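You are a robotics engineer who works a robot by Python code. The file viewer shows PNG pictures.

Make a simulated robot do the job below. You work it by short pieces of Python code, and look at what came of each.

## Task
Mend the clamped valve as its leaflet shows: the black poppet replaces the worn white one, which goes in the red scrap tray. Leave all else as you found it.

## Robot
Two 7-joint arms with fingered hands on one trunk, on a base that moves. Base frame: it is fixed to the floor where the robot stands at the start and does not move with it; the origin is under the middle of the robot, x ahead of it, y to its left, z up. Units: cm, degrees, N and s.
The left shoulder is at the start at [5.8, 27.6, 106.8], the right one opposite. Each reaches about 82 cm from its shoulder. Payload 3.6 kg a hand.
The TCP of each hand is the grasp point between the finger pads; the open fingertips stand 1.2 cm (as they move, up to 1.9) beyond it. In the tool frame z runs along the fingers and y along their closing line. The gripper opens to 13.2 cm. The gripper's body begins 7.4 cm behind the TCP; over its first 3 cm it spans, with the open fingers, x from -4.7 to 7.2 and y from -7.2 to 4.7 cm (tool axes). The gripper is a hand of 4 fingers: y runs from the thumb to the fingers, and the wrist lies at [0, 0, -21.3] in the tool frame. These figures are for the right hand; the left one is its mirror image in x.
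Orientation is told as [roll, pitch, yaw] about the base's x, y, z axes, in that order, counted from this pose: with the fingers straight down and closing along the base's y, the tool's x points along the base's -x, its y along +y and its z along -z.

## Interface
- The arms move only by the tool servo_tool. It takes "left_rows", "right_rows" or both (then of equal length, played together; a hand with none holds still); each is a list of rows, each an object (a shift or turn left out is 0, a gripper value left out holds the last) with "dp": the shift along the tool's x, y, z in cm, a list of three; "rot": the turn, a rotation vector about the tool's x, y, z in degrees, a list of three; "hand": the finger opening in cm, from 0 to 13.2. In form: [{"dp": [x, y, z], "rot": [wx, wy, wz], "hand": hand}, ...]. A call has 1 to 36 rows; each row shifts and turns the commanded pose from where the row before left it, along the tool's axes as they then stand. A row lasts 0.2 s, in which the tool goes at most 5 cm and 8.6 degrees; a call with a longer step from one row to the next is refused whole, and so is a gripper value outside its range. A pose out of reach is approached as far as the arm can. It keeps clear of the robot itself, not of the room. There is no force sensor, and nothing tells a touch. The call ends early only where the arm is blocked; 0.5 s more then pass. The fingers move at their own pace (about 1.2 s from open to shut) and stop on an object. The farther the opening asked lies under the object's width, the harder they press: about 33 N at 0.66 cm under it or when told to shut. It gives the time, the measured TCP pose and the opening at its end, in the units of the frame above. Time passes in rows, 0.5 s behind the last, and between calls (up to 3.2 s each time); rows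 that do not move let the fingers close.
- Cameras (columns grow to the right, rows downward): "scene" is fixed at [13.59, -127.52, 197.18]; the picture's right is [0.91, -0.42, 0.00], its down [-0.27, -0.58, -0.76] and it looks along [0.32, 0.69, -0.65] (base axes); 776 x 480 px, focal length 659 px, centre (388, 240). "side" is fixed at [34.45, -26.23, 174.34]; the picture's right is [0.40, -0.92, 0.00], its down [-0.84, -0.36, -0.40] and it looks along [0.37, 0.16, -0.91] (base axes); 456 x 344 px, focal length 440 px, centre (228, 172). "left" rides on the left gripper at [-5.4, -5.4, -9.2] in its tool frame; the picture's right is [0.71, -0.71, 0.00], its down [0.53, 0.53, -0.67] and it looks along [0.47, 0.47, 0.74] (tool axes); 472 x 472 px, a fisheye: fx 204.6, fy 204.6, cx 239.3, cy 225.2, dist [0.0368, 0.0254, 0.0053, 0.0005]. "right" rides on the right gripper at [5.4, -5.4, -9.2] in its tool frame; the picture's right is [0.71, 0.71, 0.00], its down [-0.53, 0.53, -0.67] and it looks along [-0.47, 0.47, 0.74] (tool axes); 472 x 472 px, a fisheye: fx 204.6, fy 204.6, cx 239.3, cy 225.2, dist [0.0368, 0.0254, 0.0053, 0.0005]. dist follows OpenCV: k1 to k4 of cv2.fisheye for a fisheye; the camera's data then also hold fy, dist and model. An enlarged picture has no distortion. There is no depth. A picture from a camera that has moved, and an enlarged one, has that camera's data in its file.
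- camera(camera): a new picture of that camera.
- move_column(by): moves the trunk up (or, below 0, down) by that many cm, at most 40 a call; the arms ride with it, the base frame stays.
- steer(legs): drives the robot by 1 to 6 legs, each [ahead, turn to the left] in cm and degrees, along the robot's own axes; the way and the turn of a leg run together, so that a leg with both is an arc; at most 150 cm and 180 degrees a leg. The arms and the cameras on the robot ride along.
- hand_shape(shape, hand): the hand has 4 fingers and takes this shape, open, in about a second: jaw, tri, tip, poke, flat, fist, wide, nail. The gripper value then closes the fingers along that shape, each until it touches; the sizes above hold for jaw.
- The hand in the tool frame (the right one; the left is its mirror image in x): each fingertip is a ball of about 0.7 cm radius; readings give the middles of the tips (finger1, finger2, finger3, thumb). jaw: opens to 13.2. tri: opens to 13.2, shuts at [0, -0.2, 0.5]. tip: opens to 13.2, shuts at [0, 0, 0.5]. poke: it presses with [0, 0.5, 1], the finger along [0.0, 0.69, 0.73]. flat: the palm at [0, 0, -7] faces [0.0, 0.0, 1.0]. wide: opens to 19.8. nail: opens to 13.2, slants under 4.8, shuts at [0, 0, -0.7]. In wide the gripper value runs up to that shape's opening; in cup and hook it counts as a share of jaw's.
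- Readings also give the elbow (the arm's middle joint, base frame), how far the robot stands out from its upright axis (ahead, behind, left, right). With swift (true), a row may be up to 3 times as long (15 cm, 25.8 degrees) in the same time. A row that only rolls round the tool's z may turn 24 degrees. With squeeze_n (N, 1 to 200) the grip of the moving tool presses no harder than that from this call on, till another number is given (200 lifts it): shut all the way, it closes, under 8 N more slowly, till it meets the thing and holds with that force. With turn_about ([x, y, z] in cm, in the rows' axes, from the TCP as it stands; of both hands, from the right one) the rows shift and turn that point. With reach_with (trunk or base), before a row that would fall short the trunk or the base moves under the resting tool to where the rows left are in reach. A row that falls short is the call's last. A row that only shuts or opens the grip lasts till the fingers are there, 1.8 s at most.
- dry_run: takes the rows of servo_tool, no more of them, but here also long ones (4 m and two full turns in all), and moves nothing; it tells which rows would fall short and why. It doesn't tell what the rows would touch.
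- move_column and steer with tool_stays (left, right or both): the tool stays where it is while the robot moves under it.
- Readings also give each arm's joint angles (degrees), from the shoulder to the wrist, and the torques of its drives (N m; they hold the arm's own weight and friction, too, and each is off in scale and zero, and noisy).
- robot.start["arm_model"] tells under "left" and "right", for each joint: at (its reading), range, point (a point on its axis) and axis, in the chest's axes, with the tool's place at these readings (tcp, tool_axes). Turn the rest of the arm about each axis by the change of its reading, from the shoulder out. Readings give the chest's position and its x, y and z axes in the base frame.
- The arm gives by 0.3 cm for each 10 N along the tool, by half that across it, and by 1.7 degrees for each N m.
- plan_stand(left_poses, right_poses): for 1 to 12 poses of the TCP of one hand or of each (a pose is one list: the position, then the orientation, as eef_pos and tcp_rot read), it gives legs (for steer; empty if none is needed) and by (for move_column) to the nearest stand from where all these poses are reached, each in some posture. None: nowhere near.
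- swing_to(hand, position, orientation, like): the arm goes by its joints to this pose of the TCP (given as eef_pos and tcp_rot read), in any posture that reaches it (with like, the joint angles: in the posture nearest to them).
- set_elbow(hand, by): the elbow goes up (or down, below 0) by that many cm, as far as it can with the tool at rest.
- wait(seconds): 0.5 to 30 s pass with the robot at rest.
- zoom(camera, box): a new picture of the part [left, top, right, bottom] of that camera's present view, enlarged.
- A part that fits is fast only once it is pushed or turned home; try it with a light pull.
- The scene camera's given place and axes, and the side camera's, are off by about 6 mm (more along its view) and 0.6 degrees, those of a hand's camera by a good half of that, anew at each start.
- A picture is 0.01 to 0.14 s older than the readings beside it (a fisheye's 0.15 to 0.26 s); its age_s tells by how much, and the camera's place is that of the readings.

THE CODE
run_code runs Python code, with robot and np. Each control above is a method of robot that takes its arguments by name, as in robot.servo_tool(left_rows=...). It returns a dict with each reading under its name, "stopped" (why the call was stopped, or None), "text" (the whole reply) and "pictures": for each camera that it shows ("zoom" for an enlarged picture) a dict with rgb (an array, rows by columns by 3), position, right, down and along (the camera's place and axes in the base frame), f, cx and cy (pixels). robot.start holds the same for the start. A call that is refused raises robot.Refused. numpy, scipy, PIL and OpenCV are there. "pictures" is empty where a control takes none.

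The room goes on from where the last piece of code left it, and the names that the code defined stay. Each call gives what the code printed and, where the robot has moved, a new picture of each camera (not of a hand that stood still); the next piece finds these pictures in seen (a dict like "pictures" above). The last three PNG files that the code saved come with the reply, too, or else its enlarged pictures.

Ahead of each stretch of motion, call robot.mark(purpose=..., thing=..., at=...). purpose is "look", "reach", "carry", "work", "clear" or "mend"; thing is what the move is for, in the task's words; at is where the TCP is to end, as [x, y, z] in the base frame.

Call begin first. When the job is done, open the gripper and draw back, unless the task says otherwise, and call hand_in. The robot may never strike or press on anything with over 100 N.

Request:
begin()

```text
The code runs in /workdir/runs/start0.
time_s: 0.0
left_eef_pos: [40.24, 11.54, 103.41]
left_tcp_rot: [0.0, 0.1, 0.0]
left_opening: 13.19
left_shape: jaw
left_fingertips: [[-7.34, -0.01, 0.51], [0.03, 7.27, 0.53], [7.29, -0.01, 0.51], [0.02, -7.27, 0.49]]
left_joint angles: [99.0, 45.4, -53.1, 102.9, -72.4, 109.6, -6.3]
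left_joint torques: [11.79, 4.58, 5.4, -0.99, -0.1, 0.08, 0.15]
left_elbow: [34.3, 38.1, 114.08]
right_eef_pos: [50.35, -22.04, 101.21]
right_tcp_rot: [0.1, 0.1, 0.1]
right_opening: 13.2
right_shape: jaw
right_fingertips: [[7.22, -0.06, 0.51], [0.03, 7.26, 0.58], [-7.27, -0.03, 0.51], [0.04, -7.3, 0.48]]
right_joint angles: [88.8, 50.7, -47.5, 86.6, 93.5, -115.2, -33.9]
right_joint torques: [13.93, 5.65, 4.73, -0.65, -0.03, 0.01, -0.19]
right_elbow: [33.53, -41.75, 110.21]
trunk travel left (down, up): [-32.5, 35.1]
robot x, y, heading: [-0.17, 0.1, 0.1]
stands out: [58.4, 25.0, 44.4, 49.6]
chest position: [1.76, -0.03, 104.72]
chest axes: [[0.9969, 0.0, -0.0789], [0.0, 1.0, 0.0], [0.0789, 0.0, 0.9969]]
at 0 s; pictures: scene, right, left, side
```

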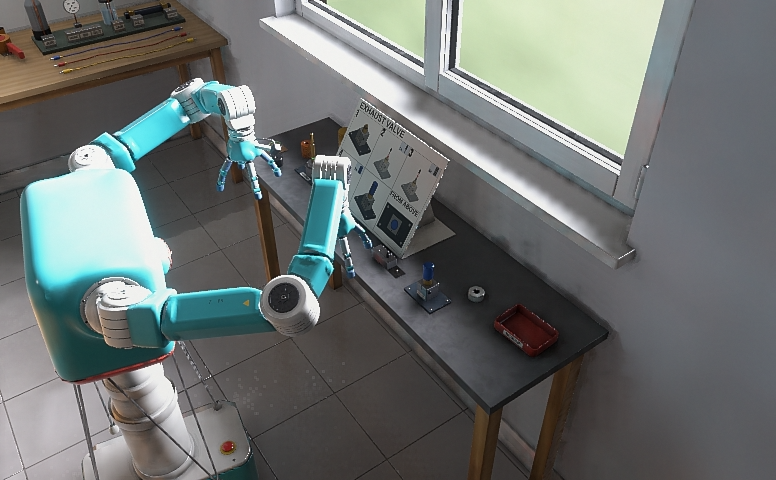

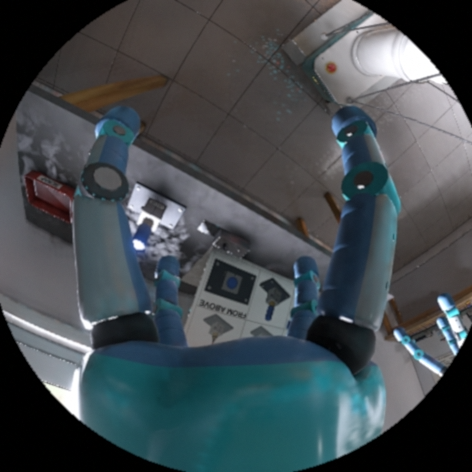

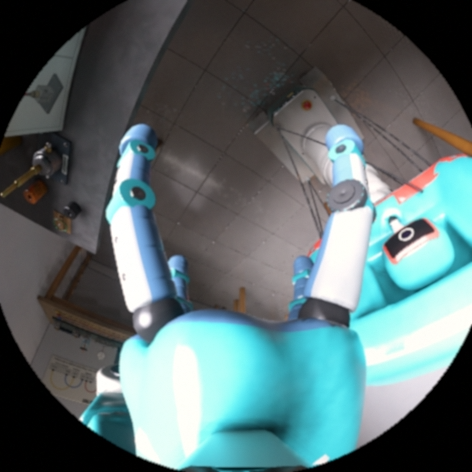

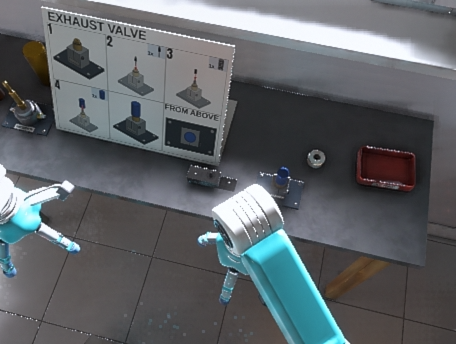

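```python
from PIL import Image
def Z(cam, box, name):
    r = robot.zoom(camera=cam, box=box)
    p = r['pictures']['zoom']
    Image.fromarray(p['rgb']).save(name)
    return p
p1=Z('side',[35,0,245,170],'z1.png')
p2=Z('side',[175,130,335,220],'z2.png')
p3=Z('scene',[360,220,500,320],'z3.png')
print(p1['rgb'].shape, p2['rgb'].shape,p3['rgb'].shape)
print({k:v for k,v in p1.items() if k!='rgb'})
print(robot.start.keys())
print(robot.start['arm_model'])
```

```text
(344, 456, 3) (344, 456, 3) (480, 776, 3)
{'position': array([ 34.45, -26.23, 174.34]), 'right': array([ 0.3978, -0.9175,  0.    ]), 'down': array([-0.8394, -0.3639, -0.4037]), 'along': array([ 0.3704,  0.1606, -0.9149]), 'f': 890.5, 'cx': 406.1, 'cy': 348.0, 'age_s': 0.043}
dict_keys(['stopped', 'text', 'time_s', 'left_eef_pos', 'left_tcp_rot', 'left_opening', 'left_shape', 'left_fingertips', 'left_joint angles', 'left_joint torques', 'left_elbow', 'right_eef_pos', 'right_tcp_rot', 'right_opening', 'right_shape', 'right_fingertips', 'right_joint angles', 'right_joint torques', 'right_elbow', 'trunk travel left (down, up)', 'robot x, y, heading', 'stands out', 'chest position', 'chest axes', 'pictures', 'arm_model'])
{'left': {'at': [98.97, 45.4, -53.12, 102.94, -72.38, 109.63, -6.33], 'range': [[-66.0, 170.0], [-23.0, 147.0], [-147.0, 147.0], [2.0, 144.0], [-164.0, 164.0], [-115.0, 115.0], [-172.0, 172.0]], 'point': [[1.88, 21.46, 0.14], [3.86, 27.58, 2.37], [12.0, 31.42, 4.91], [31.82, 37.88, 12.06], [35.19, 29.85, 16.26], [36.71, 11.52, 22.98], [37.14, 11.52, 17.5]], 'axis': [[0.0003, -0.9553, -0.2955], [-0.1569, -0.2919, 0.9435], [-0.8701, -0.4111, -0.2719], [0.4059, -0.2848, -0.8684], [-0.0776, 0.9361, -0.3432], [0.9908, 0.1108, 0.0782], [-0.0787, 0.0, 0.9969]], 'slides': [False, False, False, False, False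, False, False], 'tcp': [38.39, 11.52, 1.76], 'tool_axes': [[-0.9969, -0.0006, -0.0787], [-0.0006, 1.0, 0.0], [0.0787, 0.0, -0.9969]]}, 'right': {'at': [88.79, 50.72, -47.48, 86.64, 93.54, -115.22, -33.88], 'range': [[-66.0, 170.0], [-23.0, 147.0], [-147.0, 147.0], [2.0, 144.0], [-164.0, 164.0], [-115.0, 115.0], [-172.0, 172.0]], 'point': [[1.88, -21.46, 0.14], [3.88, -27.68, 2.03], [11.68, -32.67, 3.41], [31.11, -42.02, 7.95], [37.78, -36.78, 12.58], [46.97, -22.06, 21.67], [47.4, -22.07, 16.19]], 'axis': [[-0.0003, -0.9553, 0.2955], [-0.02, -0.2955, -0.9551], [0.8332, -0.5329, 0.1474], [-0.3587, -0.3182, 0.8775], [0.4689, 0.7514, 0.4641], [0.8277, -0.5573, 0.066], [0.0791, -0.0006, -0.9969]], 'slides': [False, False, False, False, False, False, False], 'tcp': [48.65, -22.08, 0.45], 'tool_axes': [[-0.9969, -0.0002, -0.0791], [-0.0002, 1.0, -0.0006], [0.0791, -0.0006, -0.9969]]}}
at 0 s; pictures: z1.png, z2.png, z3.png
```

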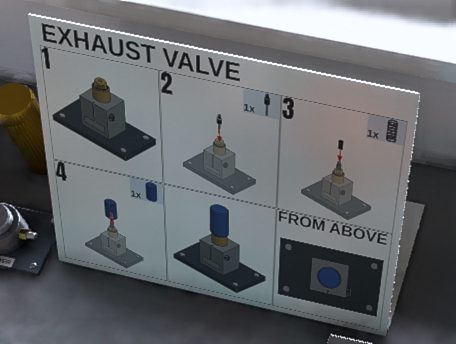

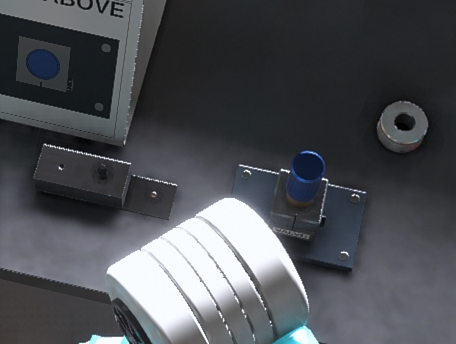

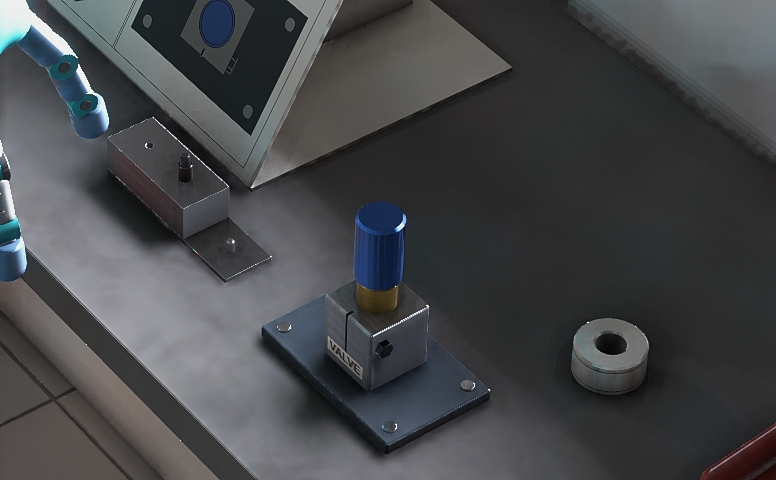

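```python
def ZZ(cam, box, name, s=2):
    r = robot.zoom(camera=cam, box=box)
    p = r['pictures']['zoom']
    im=Image.fromarray(p['rgb']); im=im.resize((im.width*s,im.height*s),Image.LANCZOS); im.save(name)
    return p
p1=ZZ('side',[100,30,176,100],'z1.png')
p2=ZZ('side',[160,40,236,115],'z2.png')
p3=ZZ('side',[50,75,166,150],'z3.png')
```

```text
at 0 s; pictures: z1.png, z2.png, z3.png
```

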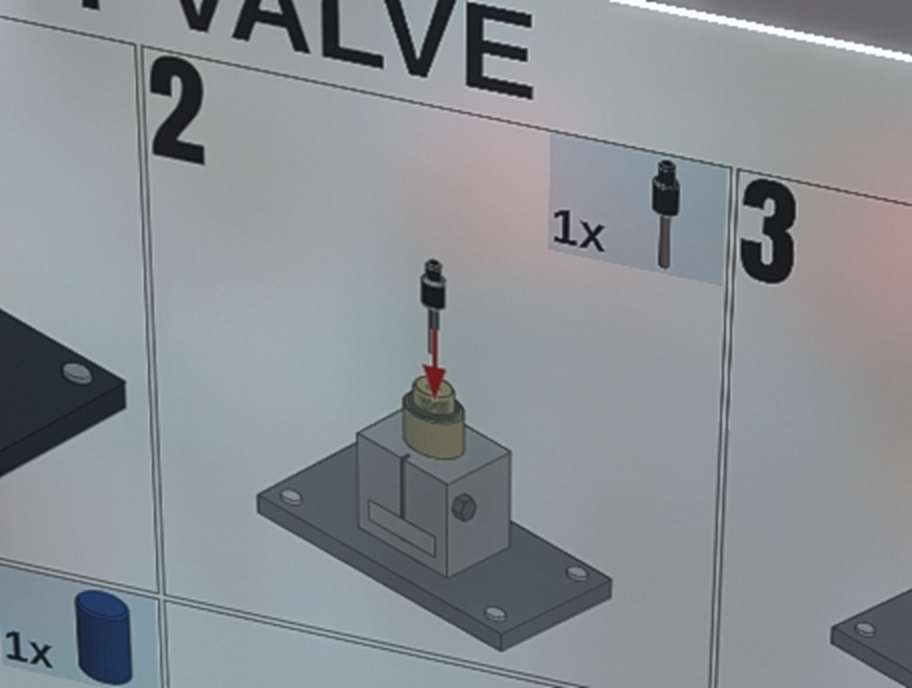

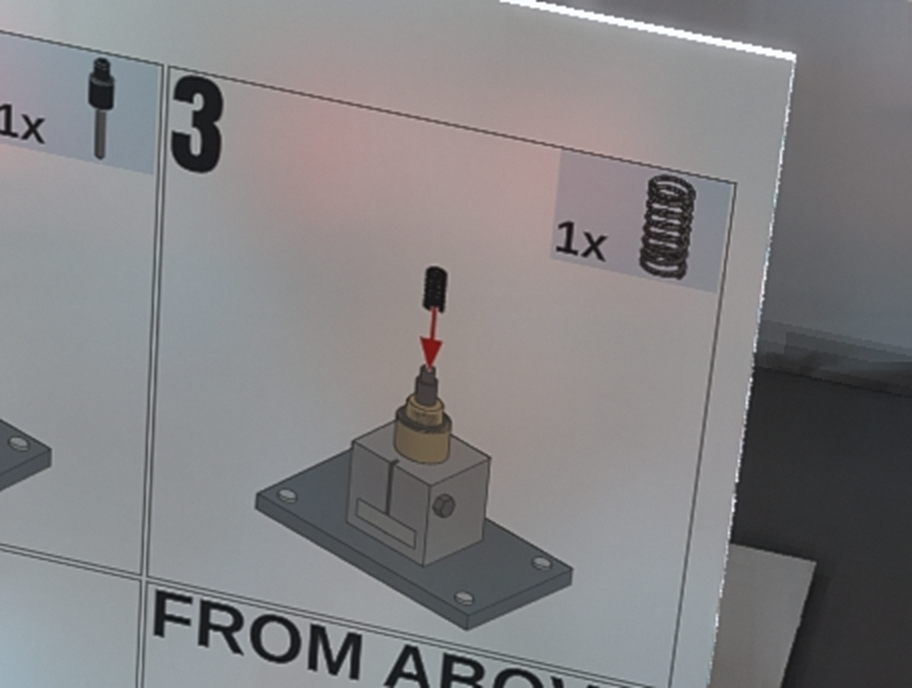

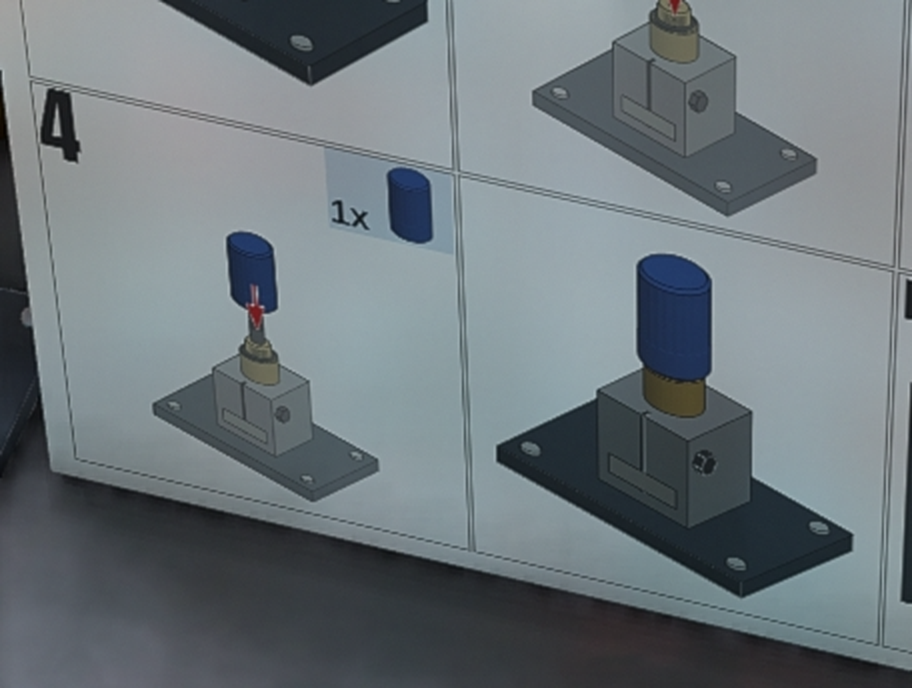

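```python
p1=ZZ('side',[42,15,118,88],'z1.png')
p2=ZZ('side',[175,150,251,207],'z2.png')
p3=ZZ('scene',[330,85,460,255],'z3.png')
```

```text
at 0 s; pictures: z1.png, z2.png, z3.png
```

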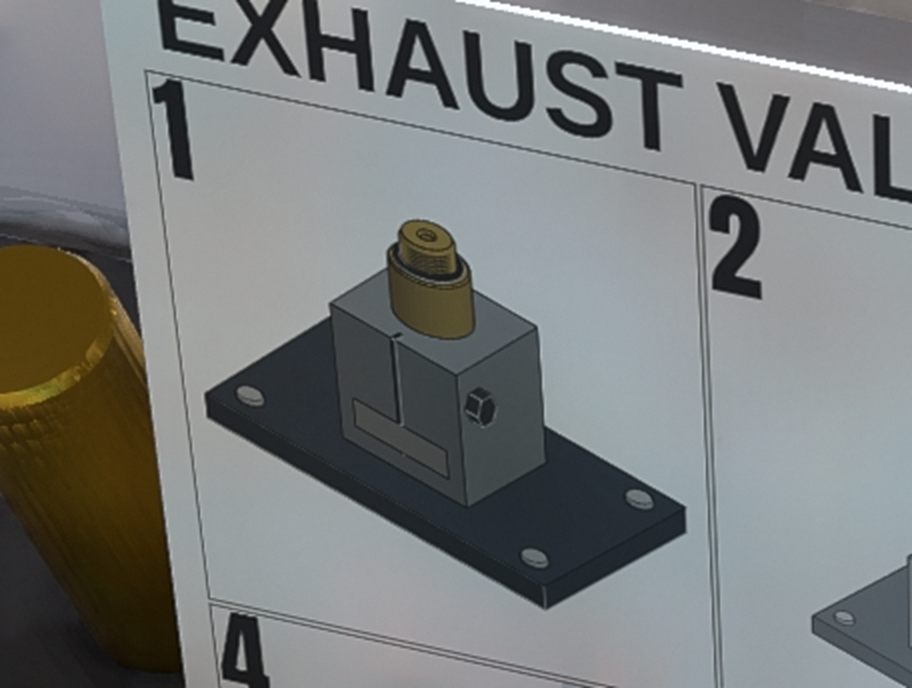

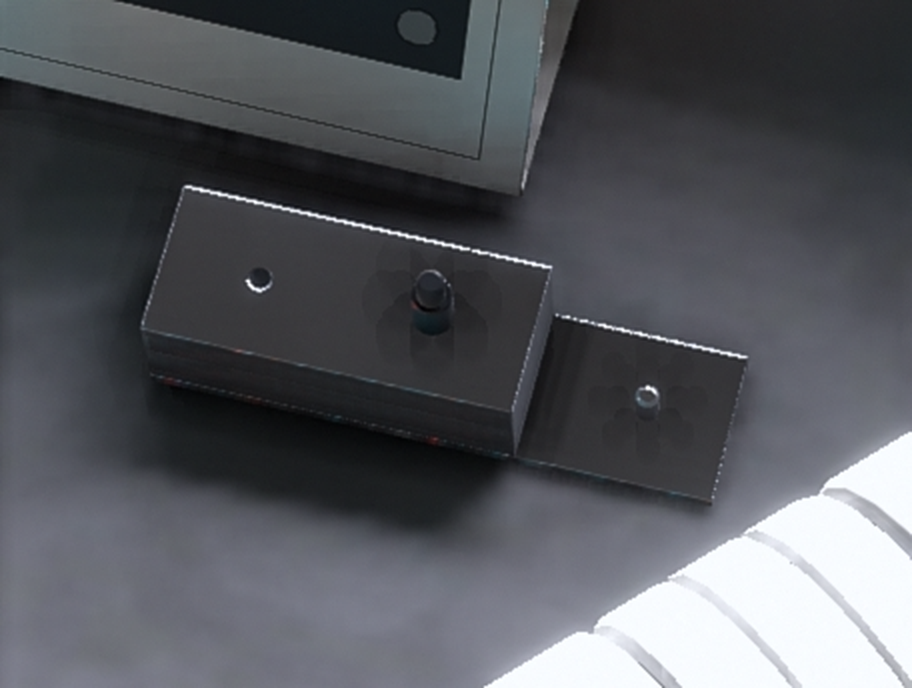

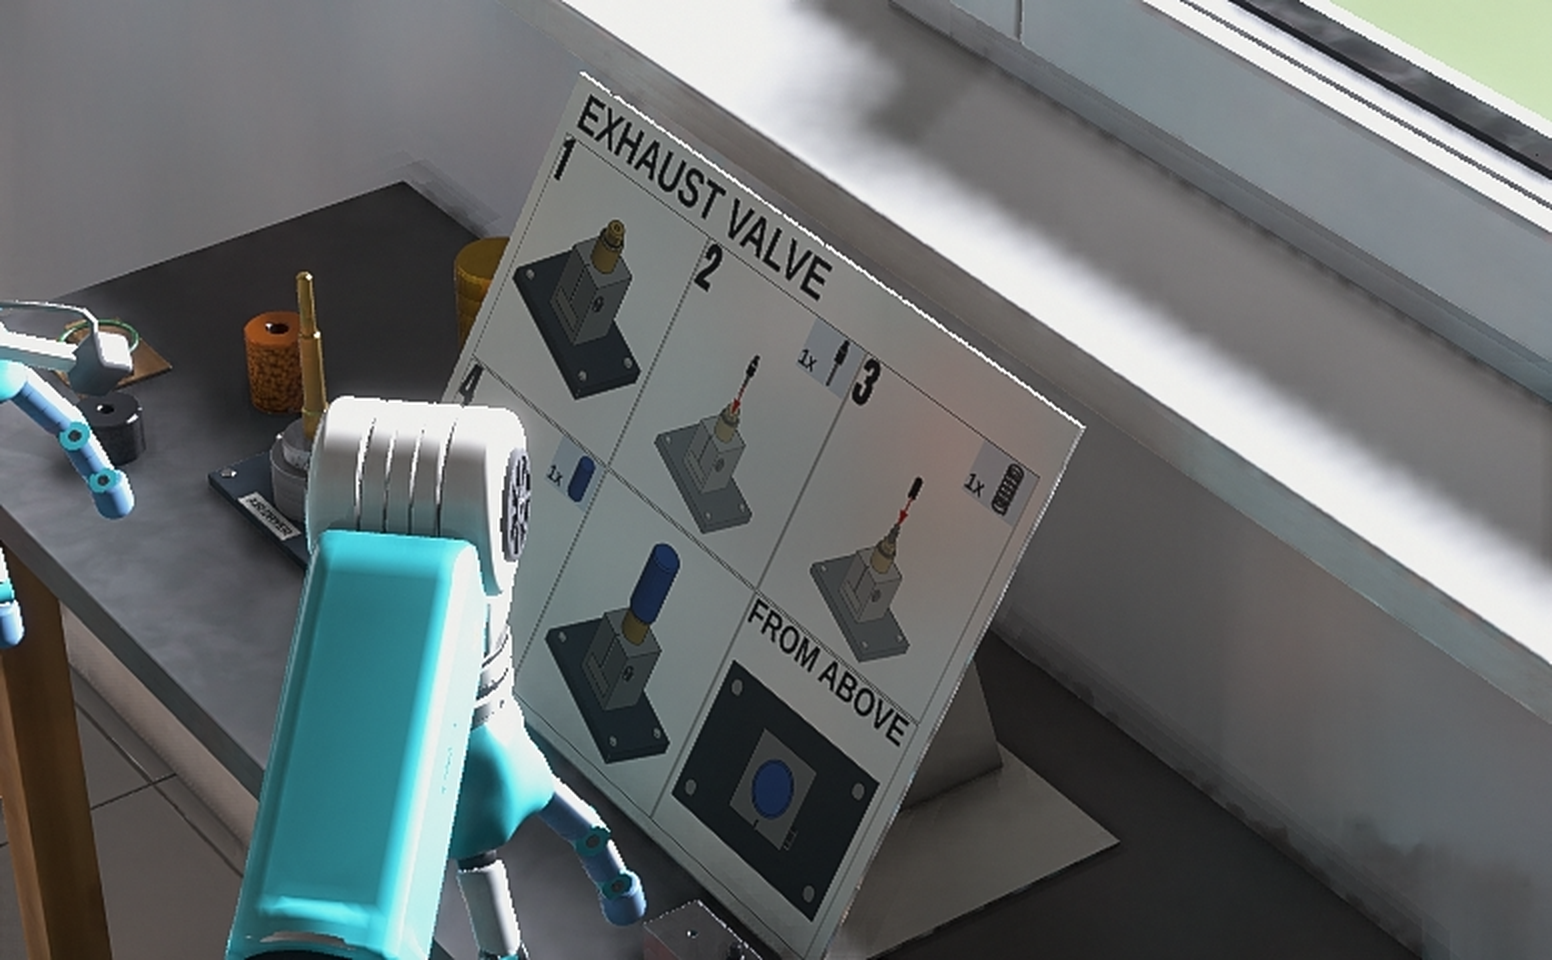

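```python
P={}
P['sc_valve']=ZZ('scene',[400,254,458,318],'z1.png')
P['sd_valve']=ZZ('side',[247,157,323,214],'z2.png')
P['sc_hold']=ZZ('scene',[362,236,420,286],'z3.png')
for k,p in P.items(): print(k,{a:b for a,b in p.items() if a!='rgb'})
```

```text
sc_valve {'position': array([  13.59, -127.52,  197.18]), 'right': array([ 0.9052, -0.4249,  0.    ]), 'down': array([-0.2742, -0.5841, -0.764 ]), 'along': array([ 0.3246,  0.6916, -0.6453]), 'f': 4945.5, 'cx': 80.5, 'cy': -105.0, 'age_s': 0.026}
sd_valve {'position': array([ 34.45, -26.23, 174.34]), 'right': array([ 0.3978, -0.9175,  0.    ]), 'down': array([-0.8394, -0.3639, -0.4037]), 'along': array([ 0.3704,  0.1606, -0.9149]), 'f': 2640.5, 'cx': -114.0, 'cy': 91.0, 'age_s': 0.043}
sc_hold {'position': array([  13.59, -127.52,  197.18]), 'right': array([ 0.9052, -0.4249,  0.    ]), 'down': array([-0.2742, -0.5841, -0.764 ]), 'along': array([ 0.3246,  0.6916, -0.6453]), 'f': 6330.2, 'cx': 359.2, 'cy': 38.4, 'age_s': 0.026}
at 0 s; pictures: z1.png, z2.png, z3.png
```

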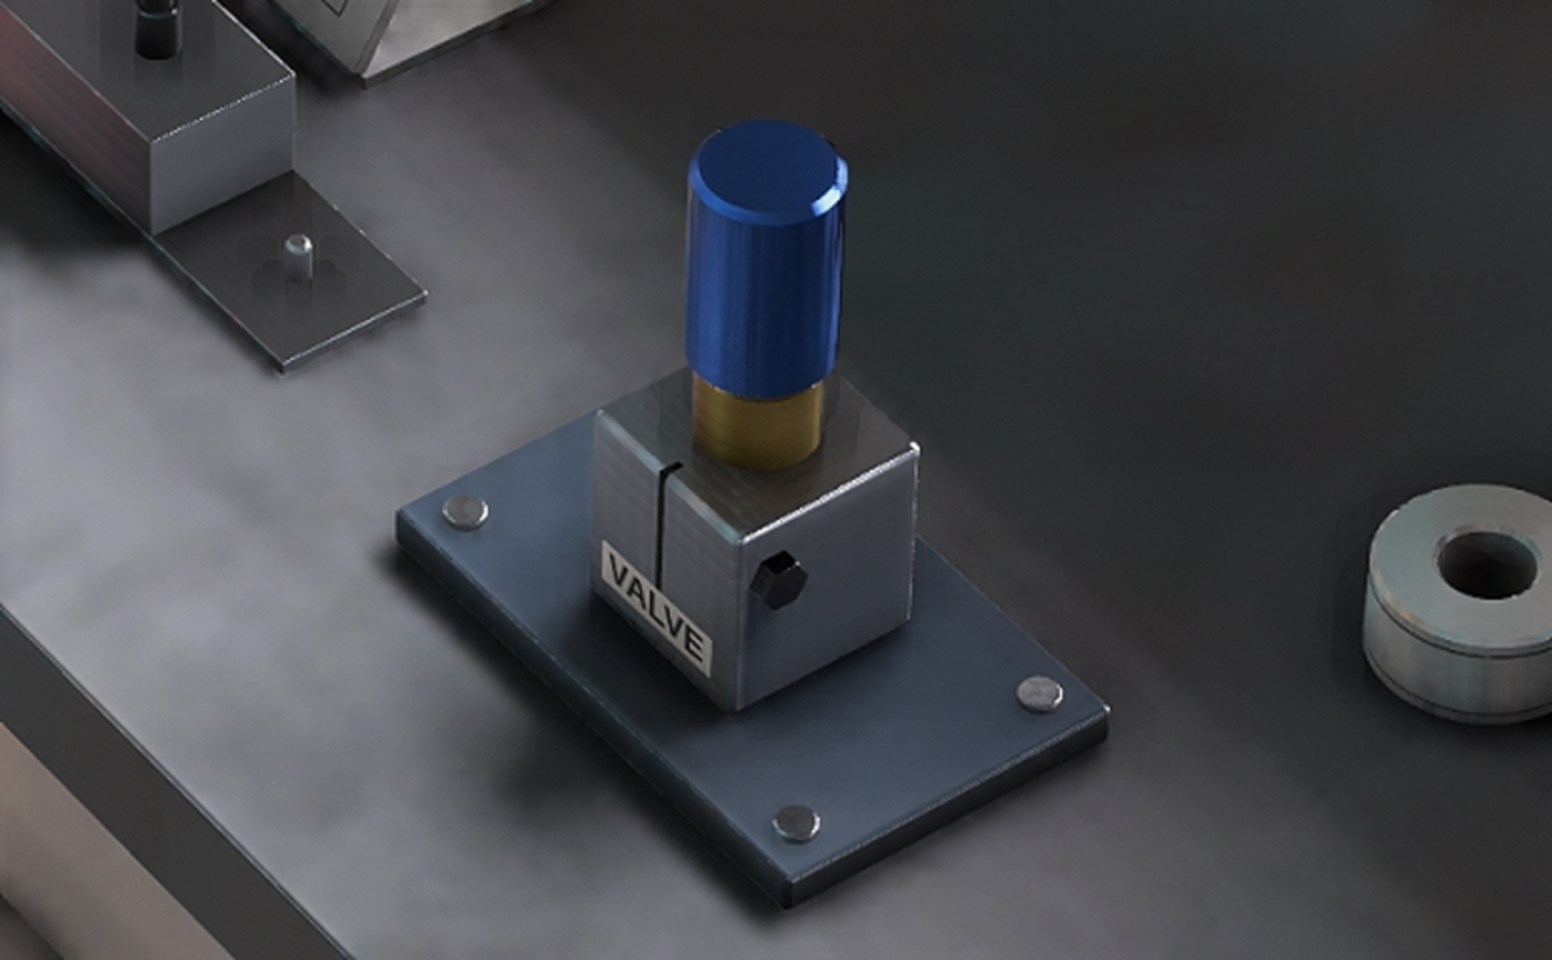

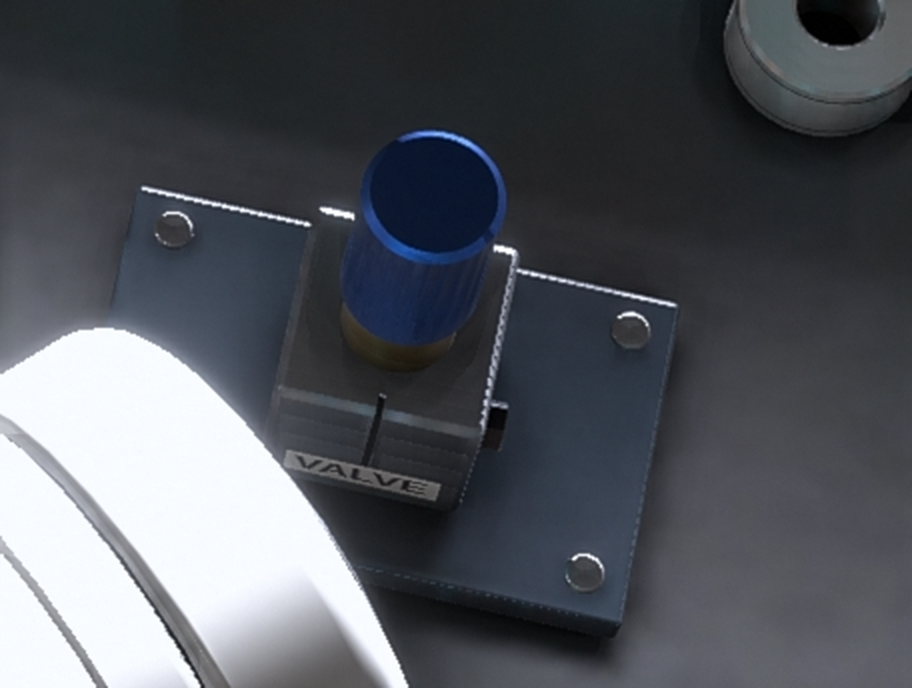

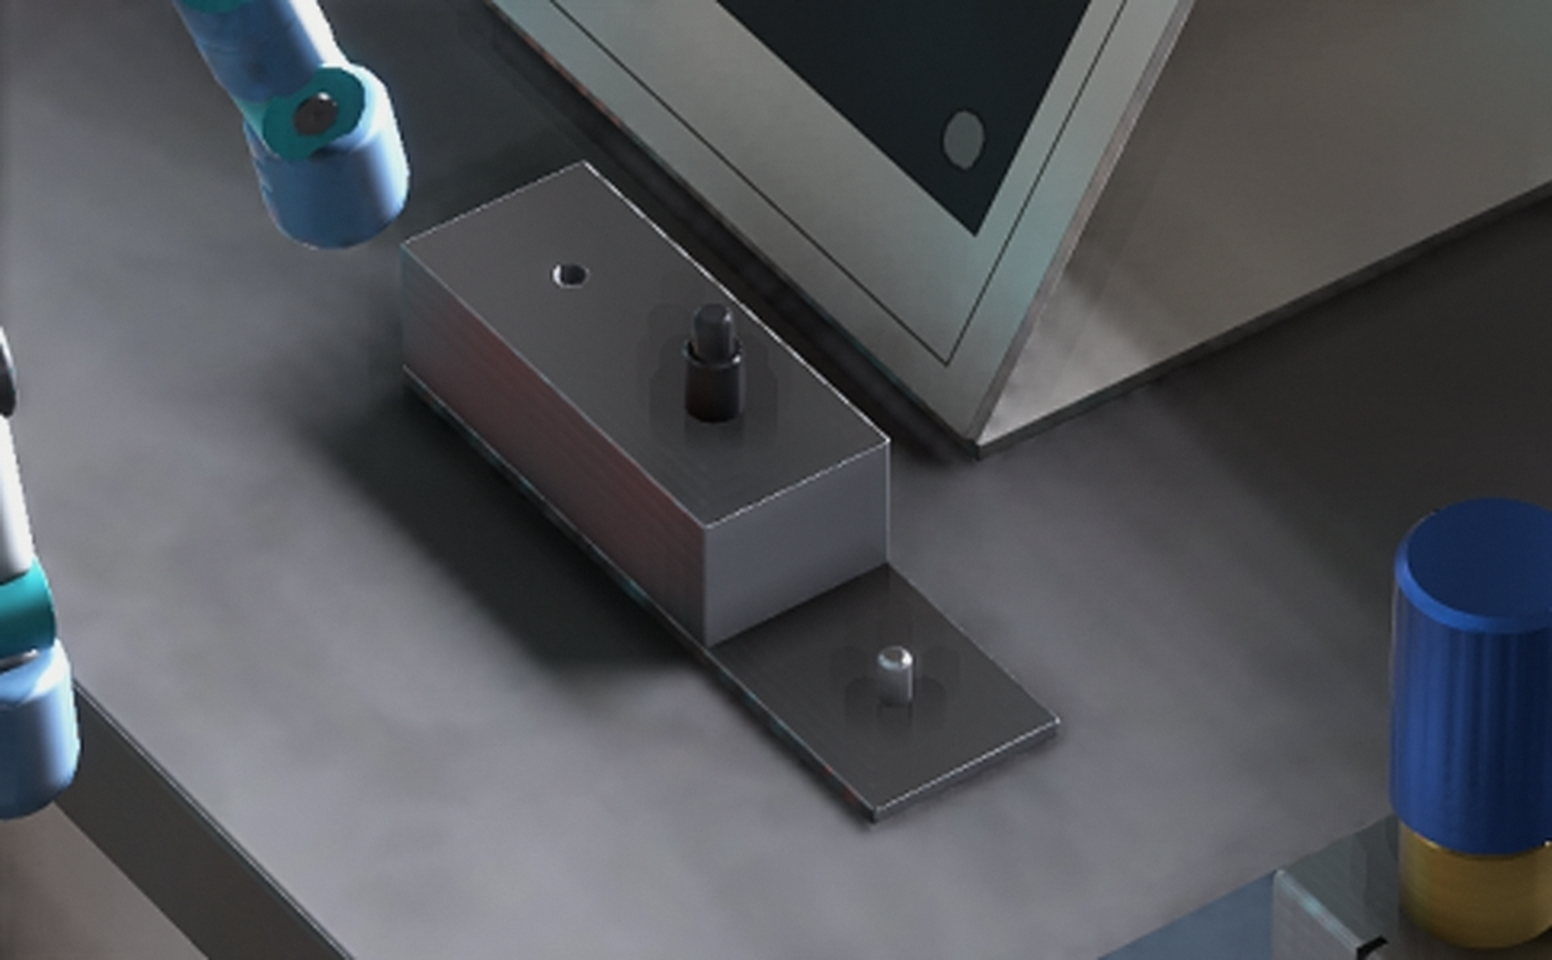

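```python
P['sd_hold']=ZZ('side',[175,150,251,207],'z1.png')
def ray(p,u,v,s=2):
    u=(u+0.5)/s-0.5; v=(v+0.5)/s-0.5
    d=p['along']+p['right']*(u-p['cx'])/p['f']+p['down']*(v-p['cy'])/p['f']
    return np.array(p['position'],float), d/np.linalg.norm(d)
def tri(rays):
    A=np.zeros((3,3));b=np.zeros(3)
    for o,d in rays:
        M=np.eye(3)-np.outer(d,d);A+=M;b+=M@o
    x=np.linalg.solve(A,b)
    e=[np.linalg.norm((np.eye(3)-np.outer(d,d))@(x-o)) for o,d in rays]
    return x,e
def onz(r,z):
    o,d=r; return o+d*(z-o[2])/d[2]
def proj(p,X,s=2):
    v=np.array(X)-p['position']
    return ((p['cx']+p['f']*(v@p['right'])/(v@p['along']))+0.5)*s-0.5,((p['cy']+p['f']*(v@p['down'])/(v@p['along']))+0.5)*s-0.5
np.set_printoptions(precision=2,suppress=True,linewidth=150)
pts={'captop':('sc_valve',768,165,'sd_valve',436,196),
'boltFR':('sc_valve',797,821,'sd_valve',585,571),
'boltBR':('sc_valve',1040,692,'sd_valve',631,329),
'blockFR':('sc_valve',741,541,'sd_valve',483,430),
'blockBR':('sc_valve',917,447,'sd_valve',517,252),
'blockFL':('sc_valve',597,412,'sd_valve',279,388),
'plateBR':('sc_valve',1108,709,'sd_valve',678,305),
'plateFR':('sc_valve',789,879,'sd_valve',621,621),
'hole':('sc_hold',570,274,'sd_hold',259,279),
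'poptop':('sc_hold',713,316,'sd_hold',431,283),
'pegtop':('sc_hold',895,656,'sd_hold',647,394),
'hBL':('sc_hold',585,161,'sd_hold',186,186),
'hFL':('sc_hold',404,244,'sd_hold',142,328),
'hBR':('sc_hold',889,439,'sd_hold',552,267),
'hFR':('sc_hold',706,527,'sd_hold',513,409),
'hpBR':('sc_hold',1059,720,'sd_hold',747,356),
'hpFR':('sc_hold',875,812,'sd_hold',712,500),
'leafcorner':('sc_hold',978,455,'sd_hold',521,194),
}
W={}
for k,(a,u,v,b,u2,v2) in pts.items():
    x,e=tri([ray(P[a],u,v),ray(P[b],u2,v2)]);W[k]=x;print(k,x,np.array(e))
P['sc_tray']=ZZ('scene',[455,270,575,365],'z2.png')
P['sd_tray']=ZZ('side',[296,115,436,220],'z3.png')
```

```text
captop [ 74.36 -21.97  86.62] [0.13 0.13]
boltFR [ 72.69 -26.98  76.43] [0.09 0.09]
boltBR [ 77.87 -26.08  76.46] [0.1 0.1]
blockFR [ 72.96 -24.2   80.46] [0.14 0.14]
blockBR [ 76.66 -23.52  80.54] [0.12 0.12]
blockFL [ 72.24 -20.32  80.39] [0.15 0.15]
plateBR [ 78.82 -26.77  76.27] [0.1 0.1]
plateFR [ 72.04 -27.98  76.27] [0.11 0.11]
hole [70.13 -2.44 77.66] [0.2 0.2]
poptop [70.72 -6.01 79.48] [0.2 0.2]
pegtop [ 71.51 -10.3   76.23] [0.17 0.17]
hBL [71.4  -0.21 77.62] [0.21 0.21]
hFL [68.28 -0.72 77.56] [0.19 0.19]
hBR [72.65 -7.73 77.81] [0.19 0.19]
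hFR [69.56 -8.25 77.74] [0.19 0.19]
hpBR [ 73.39 -11.71  75.44] [0.16 0.16]
hpFR [ 70.24 -12.28  75.41] [0.16 0.16]
leafcorner [74.94 -5.99 75.21] [0.18 0.18]
at 0 s; pictures: z1.png, z2.png, z3.png
```

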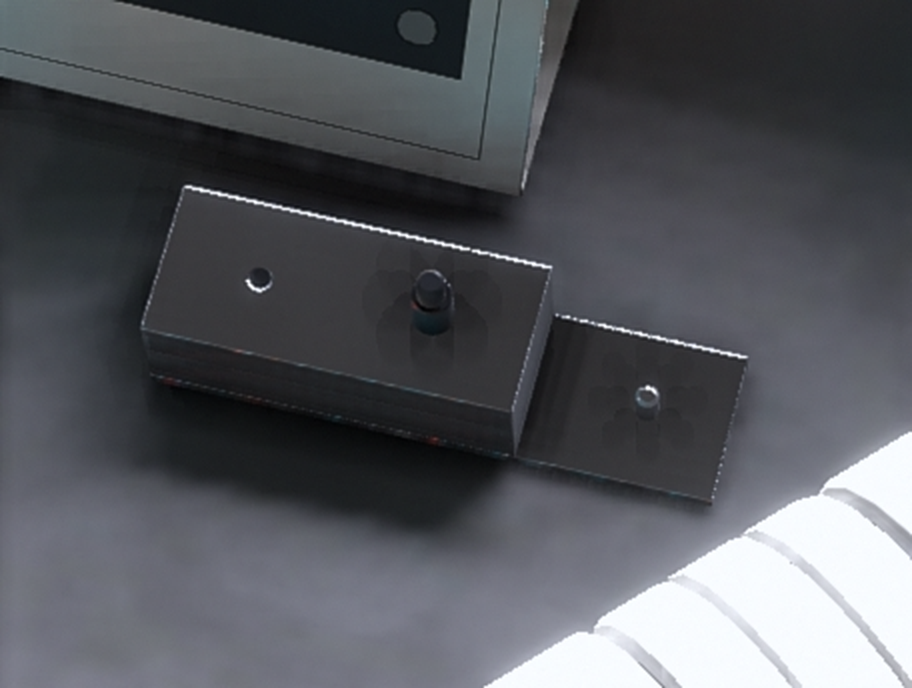

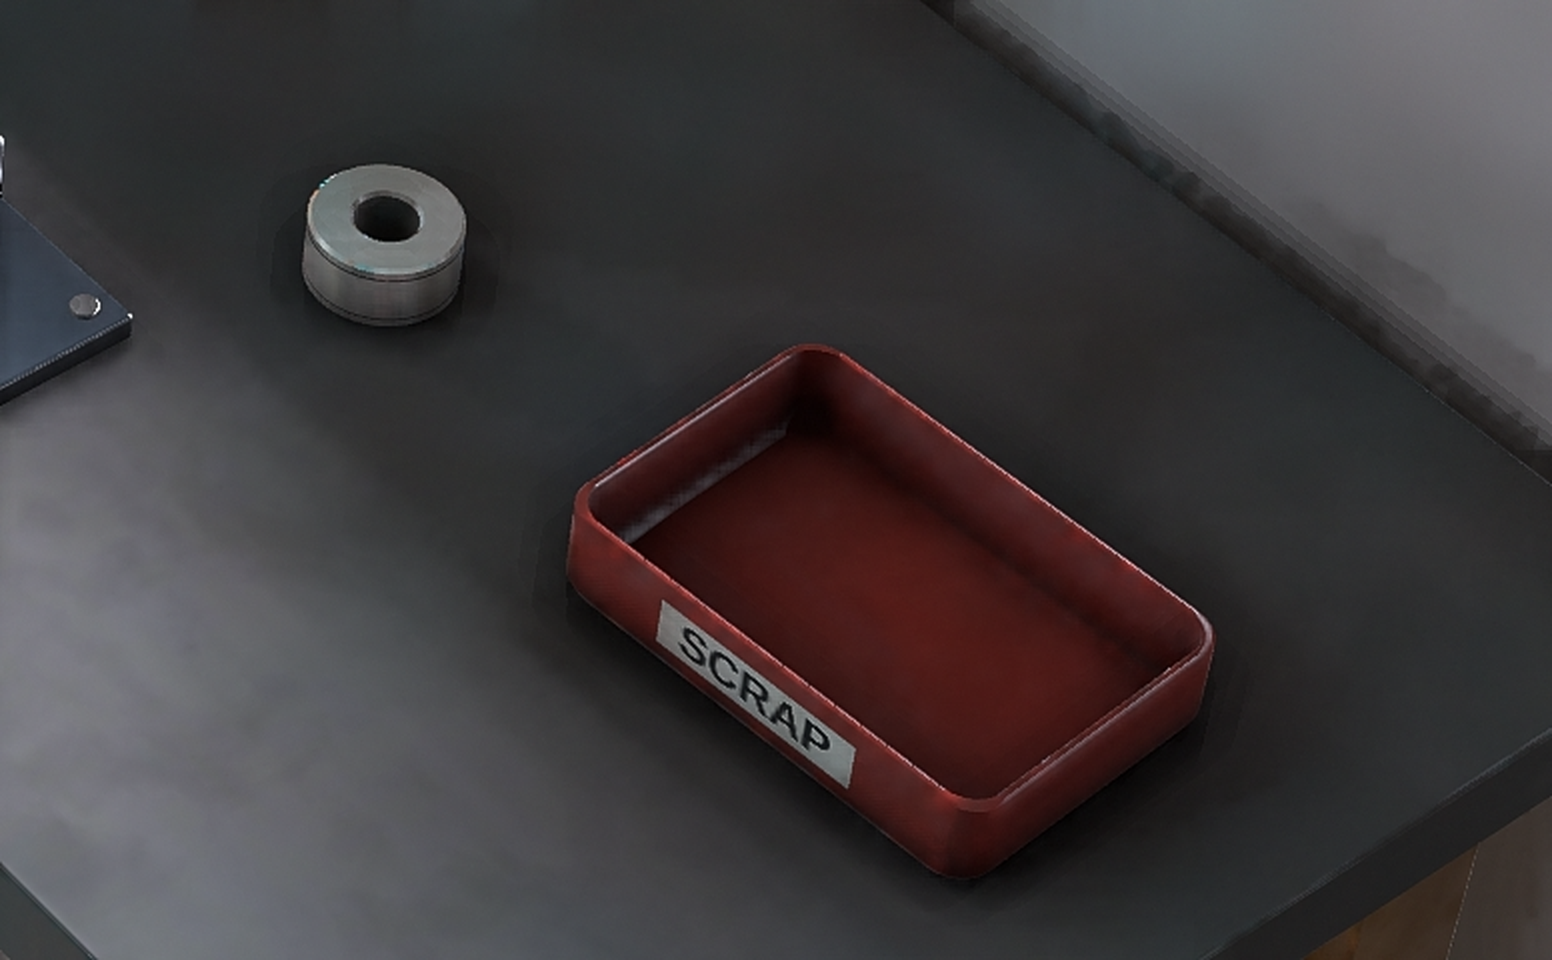

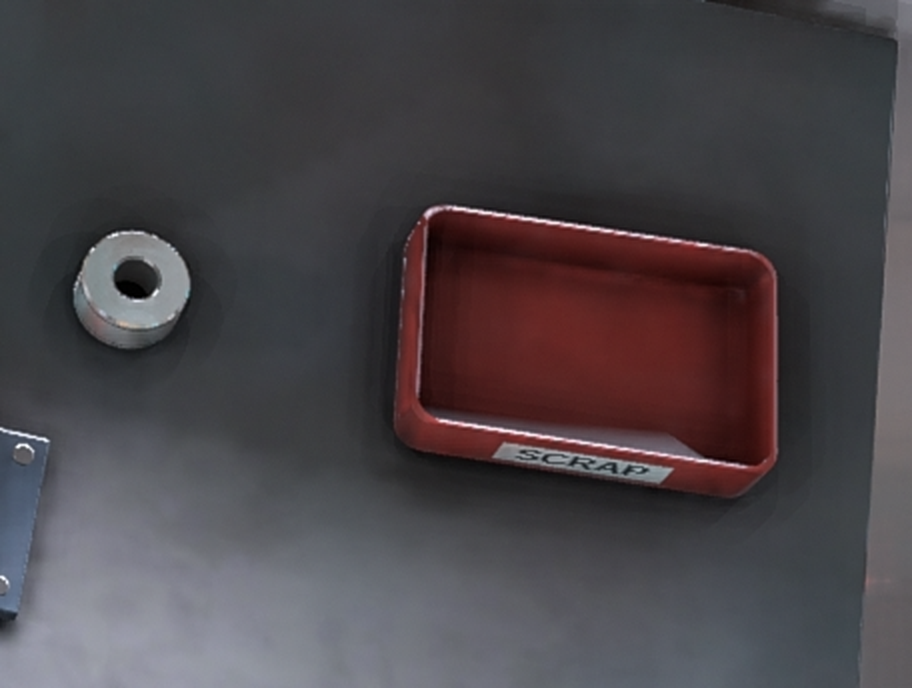

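```python
P['sc_lh']=ZZ('scene',[195,90,305,210],'z1.png')
P['sc_rh']=ZZ('scene',[320,205,400,285],'z2.png')
P['sd_lh']=ZZ('side',[0,165,130,285],'z3.png')
S=robot.start['pictures']
print('leaf top R',tri([ray(S['scene'],449.3,160.6,1),ray(S['side'],235,45,1)]))
print('leaf top L',tri([ray(S['scene'],360.5,97.6,1),ray(S['side'],41,7,1)]))
print('ring',tri([ray(P['sc_tray'],387,216),ray(P['sd_tray'],136,277)]))
for a,b in [((808,345),(432,208)),((1212,630),(775,255)),((975,808),(768,468)),((578,500),(415,415))]:
    print('tray',tri([ray(P['sc_tray'],*a),ray(P['sd_tray'],*b)]))
for uv in [(0,605),(350,958)]: print('edge',onz(ray(P['sc_valve'],*uv),75.3))
print(onz(ray(S['scene'],490,410,1),75.3),onz(ray(S['scene'],609,331,1),75.3))
print('base',onz(ray(S['scene'],236,403,1),25),onz(ray(S['scene'],258,462,1),25))
```

```text
leaf top R (array([ 89.58,  -3.74, 102.6 ]), [np.float64(0.37791391809310354), np.float64(0.3779139180931373)])
leaf top L (array([ 82.91,  38.83, 101.79]), [np.float64(0.47971763416578034), np.float64(0.47971763416578633)])
ring (array([ 85.76, -27.54,  77.61]), [np.float64(0.0973899110549721), np.float64(0.0973899110550156)])
tray (array([ 92.24, -36.75,  78.7 ]), [np.float64(0.149383415122125), np.float64(0.1493834151221264)])
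tray (array([ 95.31, -48.93,  79.02]), [np.float64(0.06546909809409736), np.float64(0.06546909809408341)])
tray (array([ 87.19, -50.86,  78.63]), [np.float64(0.06234848172342876), np.float64(0.062348481723434906)])
tray (array([ 84.22, -38.64,  78.45]), [np.float64(0.04631359561171151), np.float64(0.04631359561172809)])
edge [ 63.02 -15.58  75.3 ]
edge [ 64.88 -25.68  75.3 ]
[ 70.59 -58.74  75.3 ] [109.4  -51.45  75.3 ]
base [23.53  5.65 25.  ] [ 23.86 -17.11  25.  ]
at 0 s; pictures: z1.png, z2.png, z3.png
```

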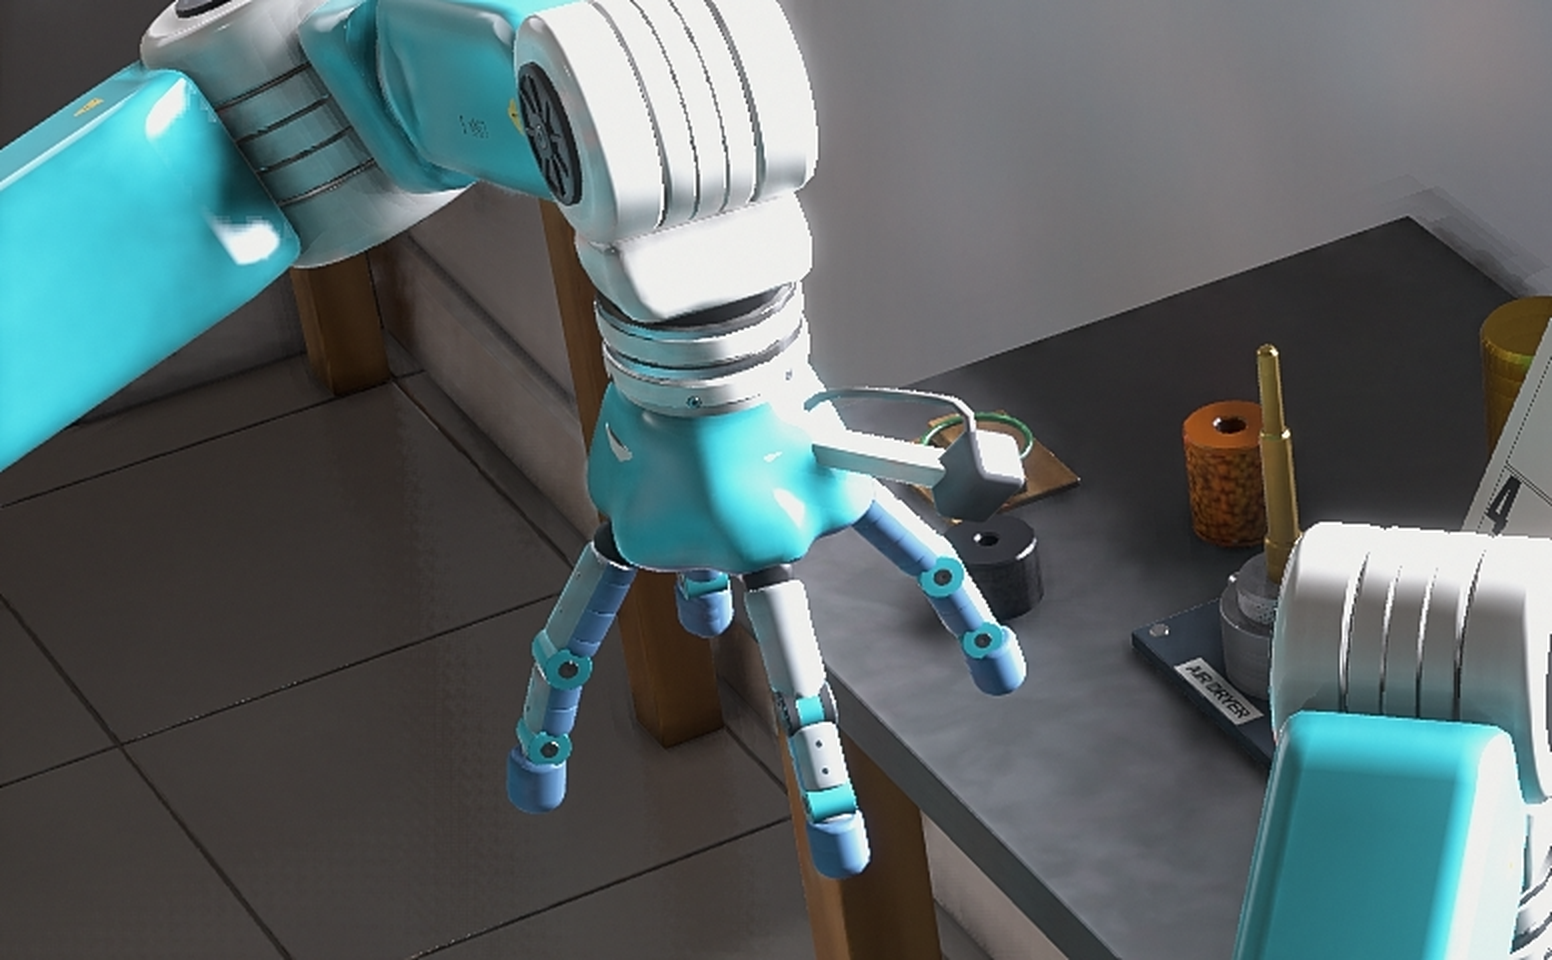

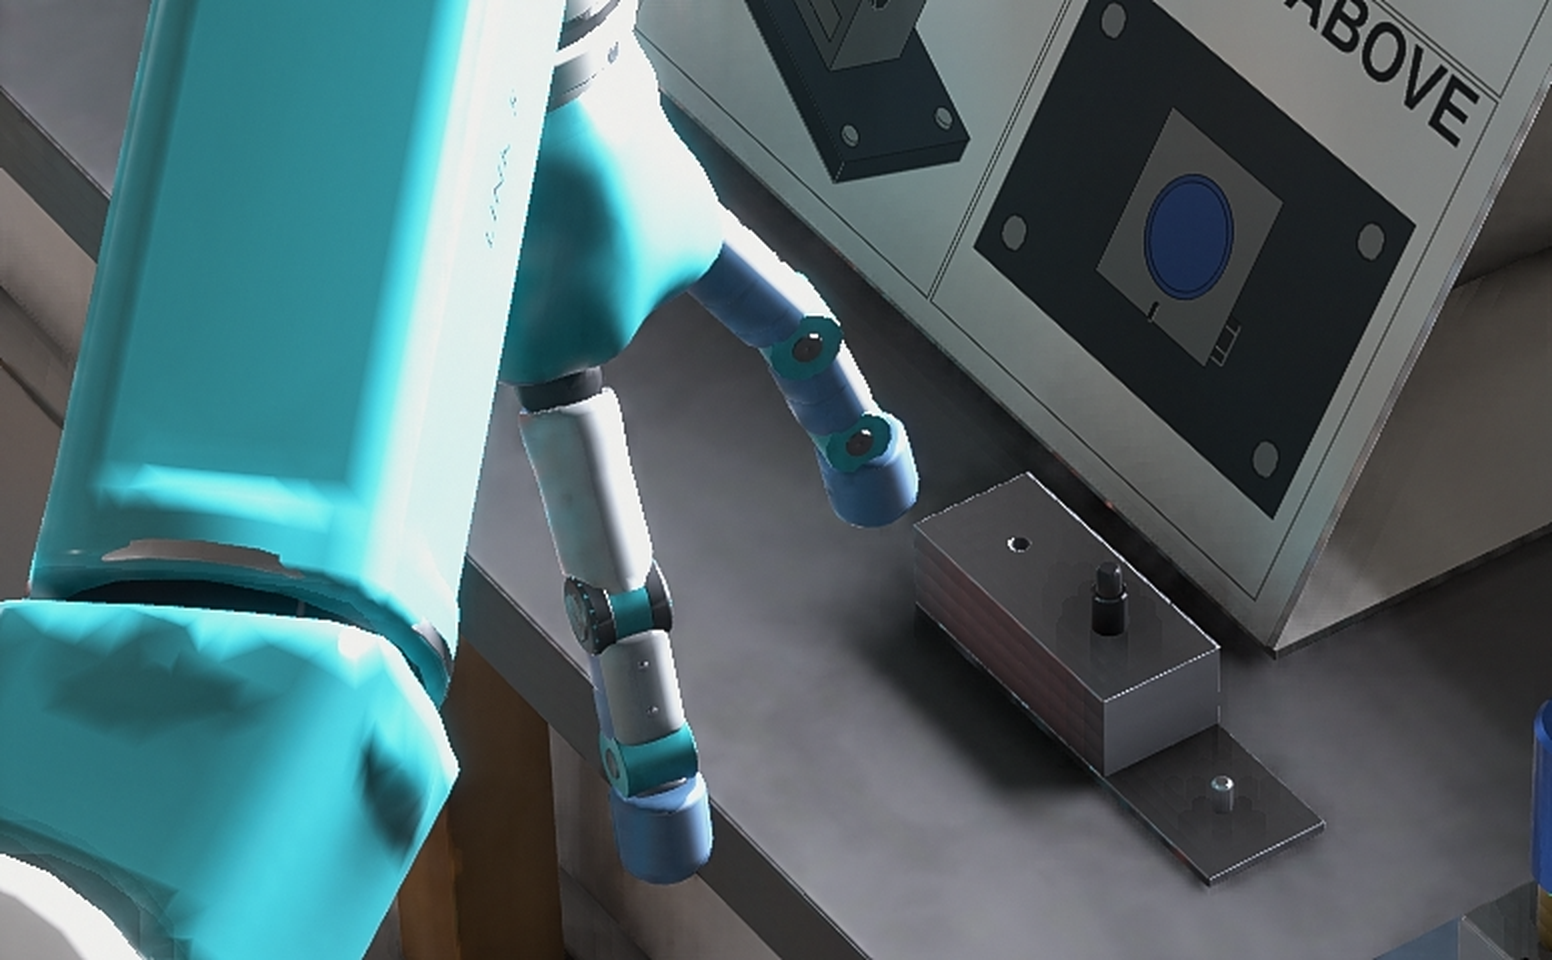

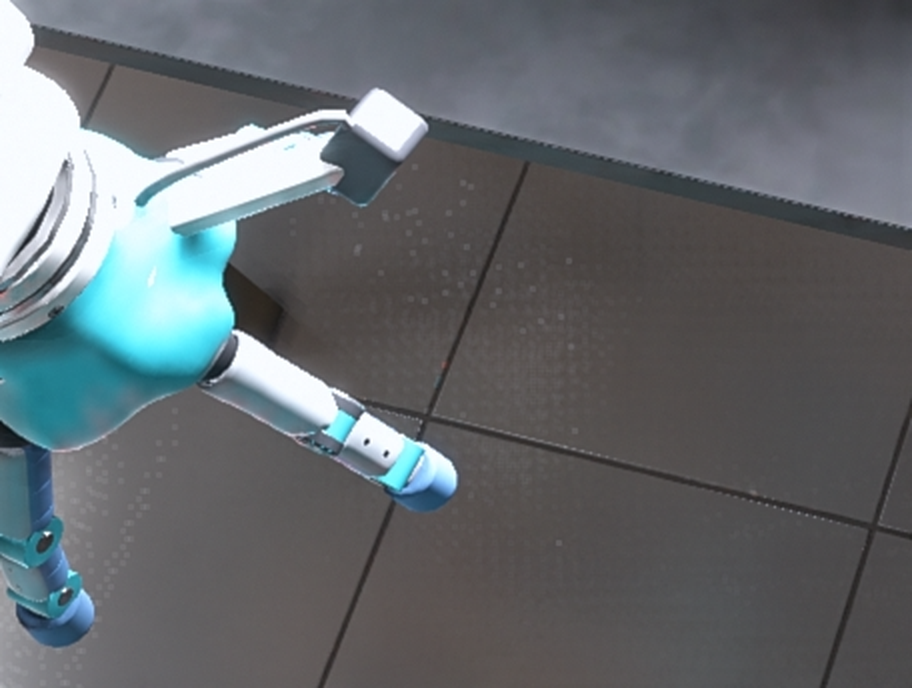

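```python
P['r_t1']=ZZ('right',[80,90,160,170],'z1.png')
P['r_t2']=ZZ('right',[130,240,210,320],'z2.png')
P['r_v']=ZZ('right',[115,170,255,290],'z3.png')
print({a:b for a,b in S['right'].items() if a!='rgb'})
print({a:b for a,b in P['r_v'].items() if a!='rgb'})
print(robot.plan_stand(right_poses=[[74.4,-22,85,0,0,0],[70.7,-6,79,0,0,0],[89,-43,80,0,0,0],[71.5,-10.3,77,0,0,0]])['text'])
```

```text
{'position': array([ 44.98, -27.48, 110.45]), 'right': array([-0.71,  0.71,  0.  ]), 'down': array([0.53, 0.53, 0.67]), 'along': array([ 0.47,  0.47, -0.75]), 'f': 204.6, 'cx': 239.3, 'cy': 225.2, 'fy': 204.6, 'dist': array([0.04, 0.03, 0.01, 0.  ]), 'model': 'fisheye', 'age_s': 0.177}
{'position': array([ 44.98, -27.48, 110.45]), 'right': array([-0.71,  0.71,  0.  ]), 'down': array([0.53, 0.53, 0.67]), 'along': array([ 0.47,  0.47, -0.75]), 'f': 603.7, 'cx': 424.2, 'cy': 218.6, 'age_s': 0.177}
legs: [[0.0, -11.3], [38.24, 0.0], [0.0, 11.3]]
by: 0.0
at 0 s; pictures: scene, side, z1.png, z2.png, z3.png
```

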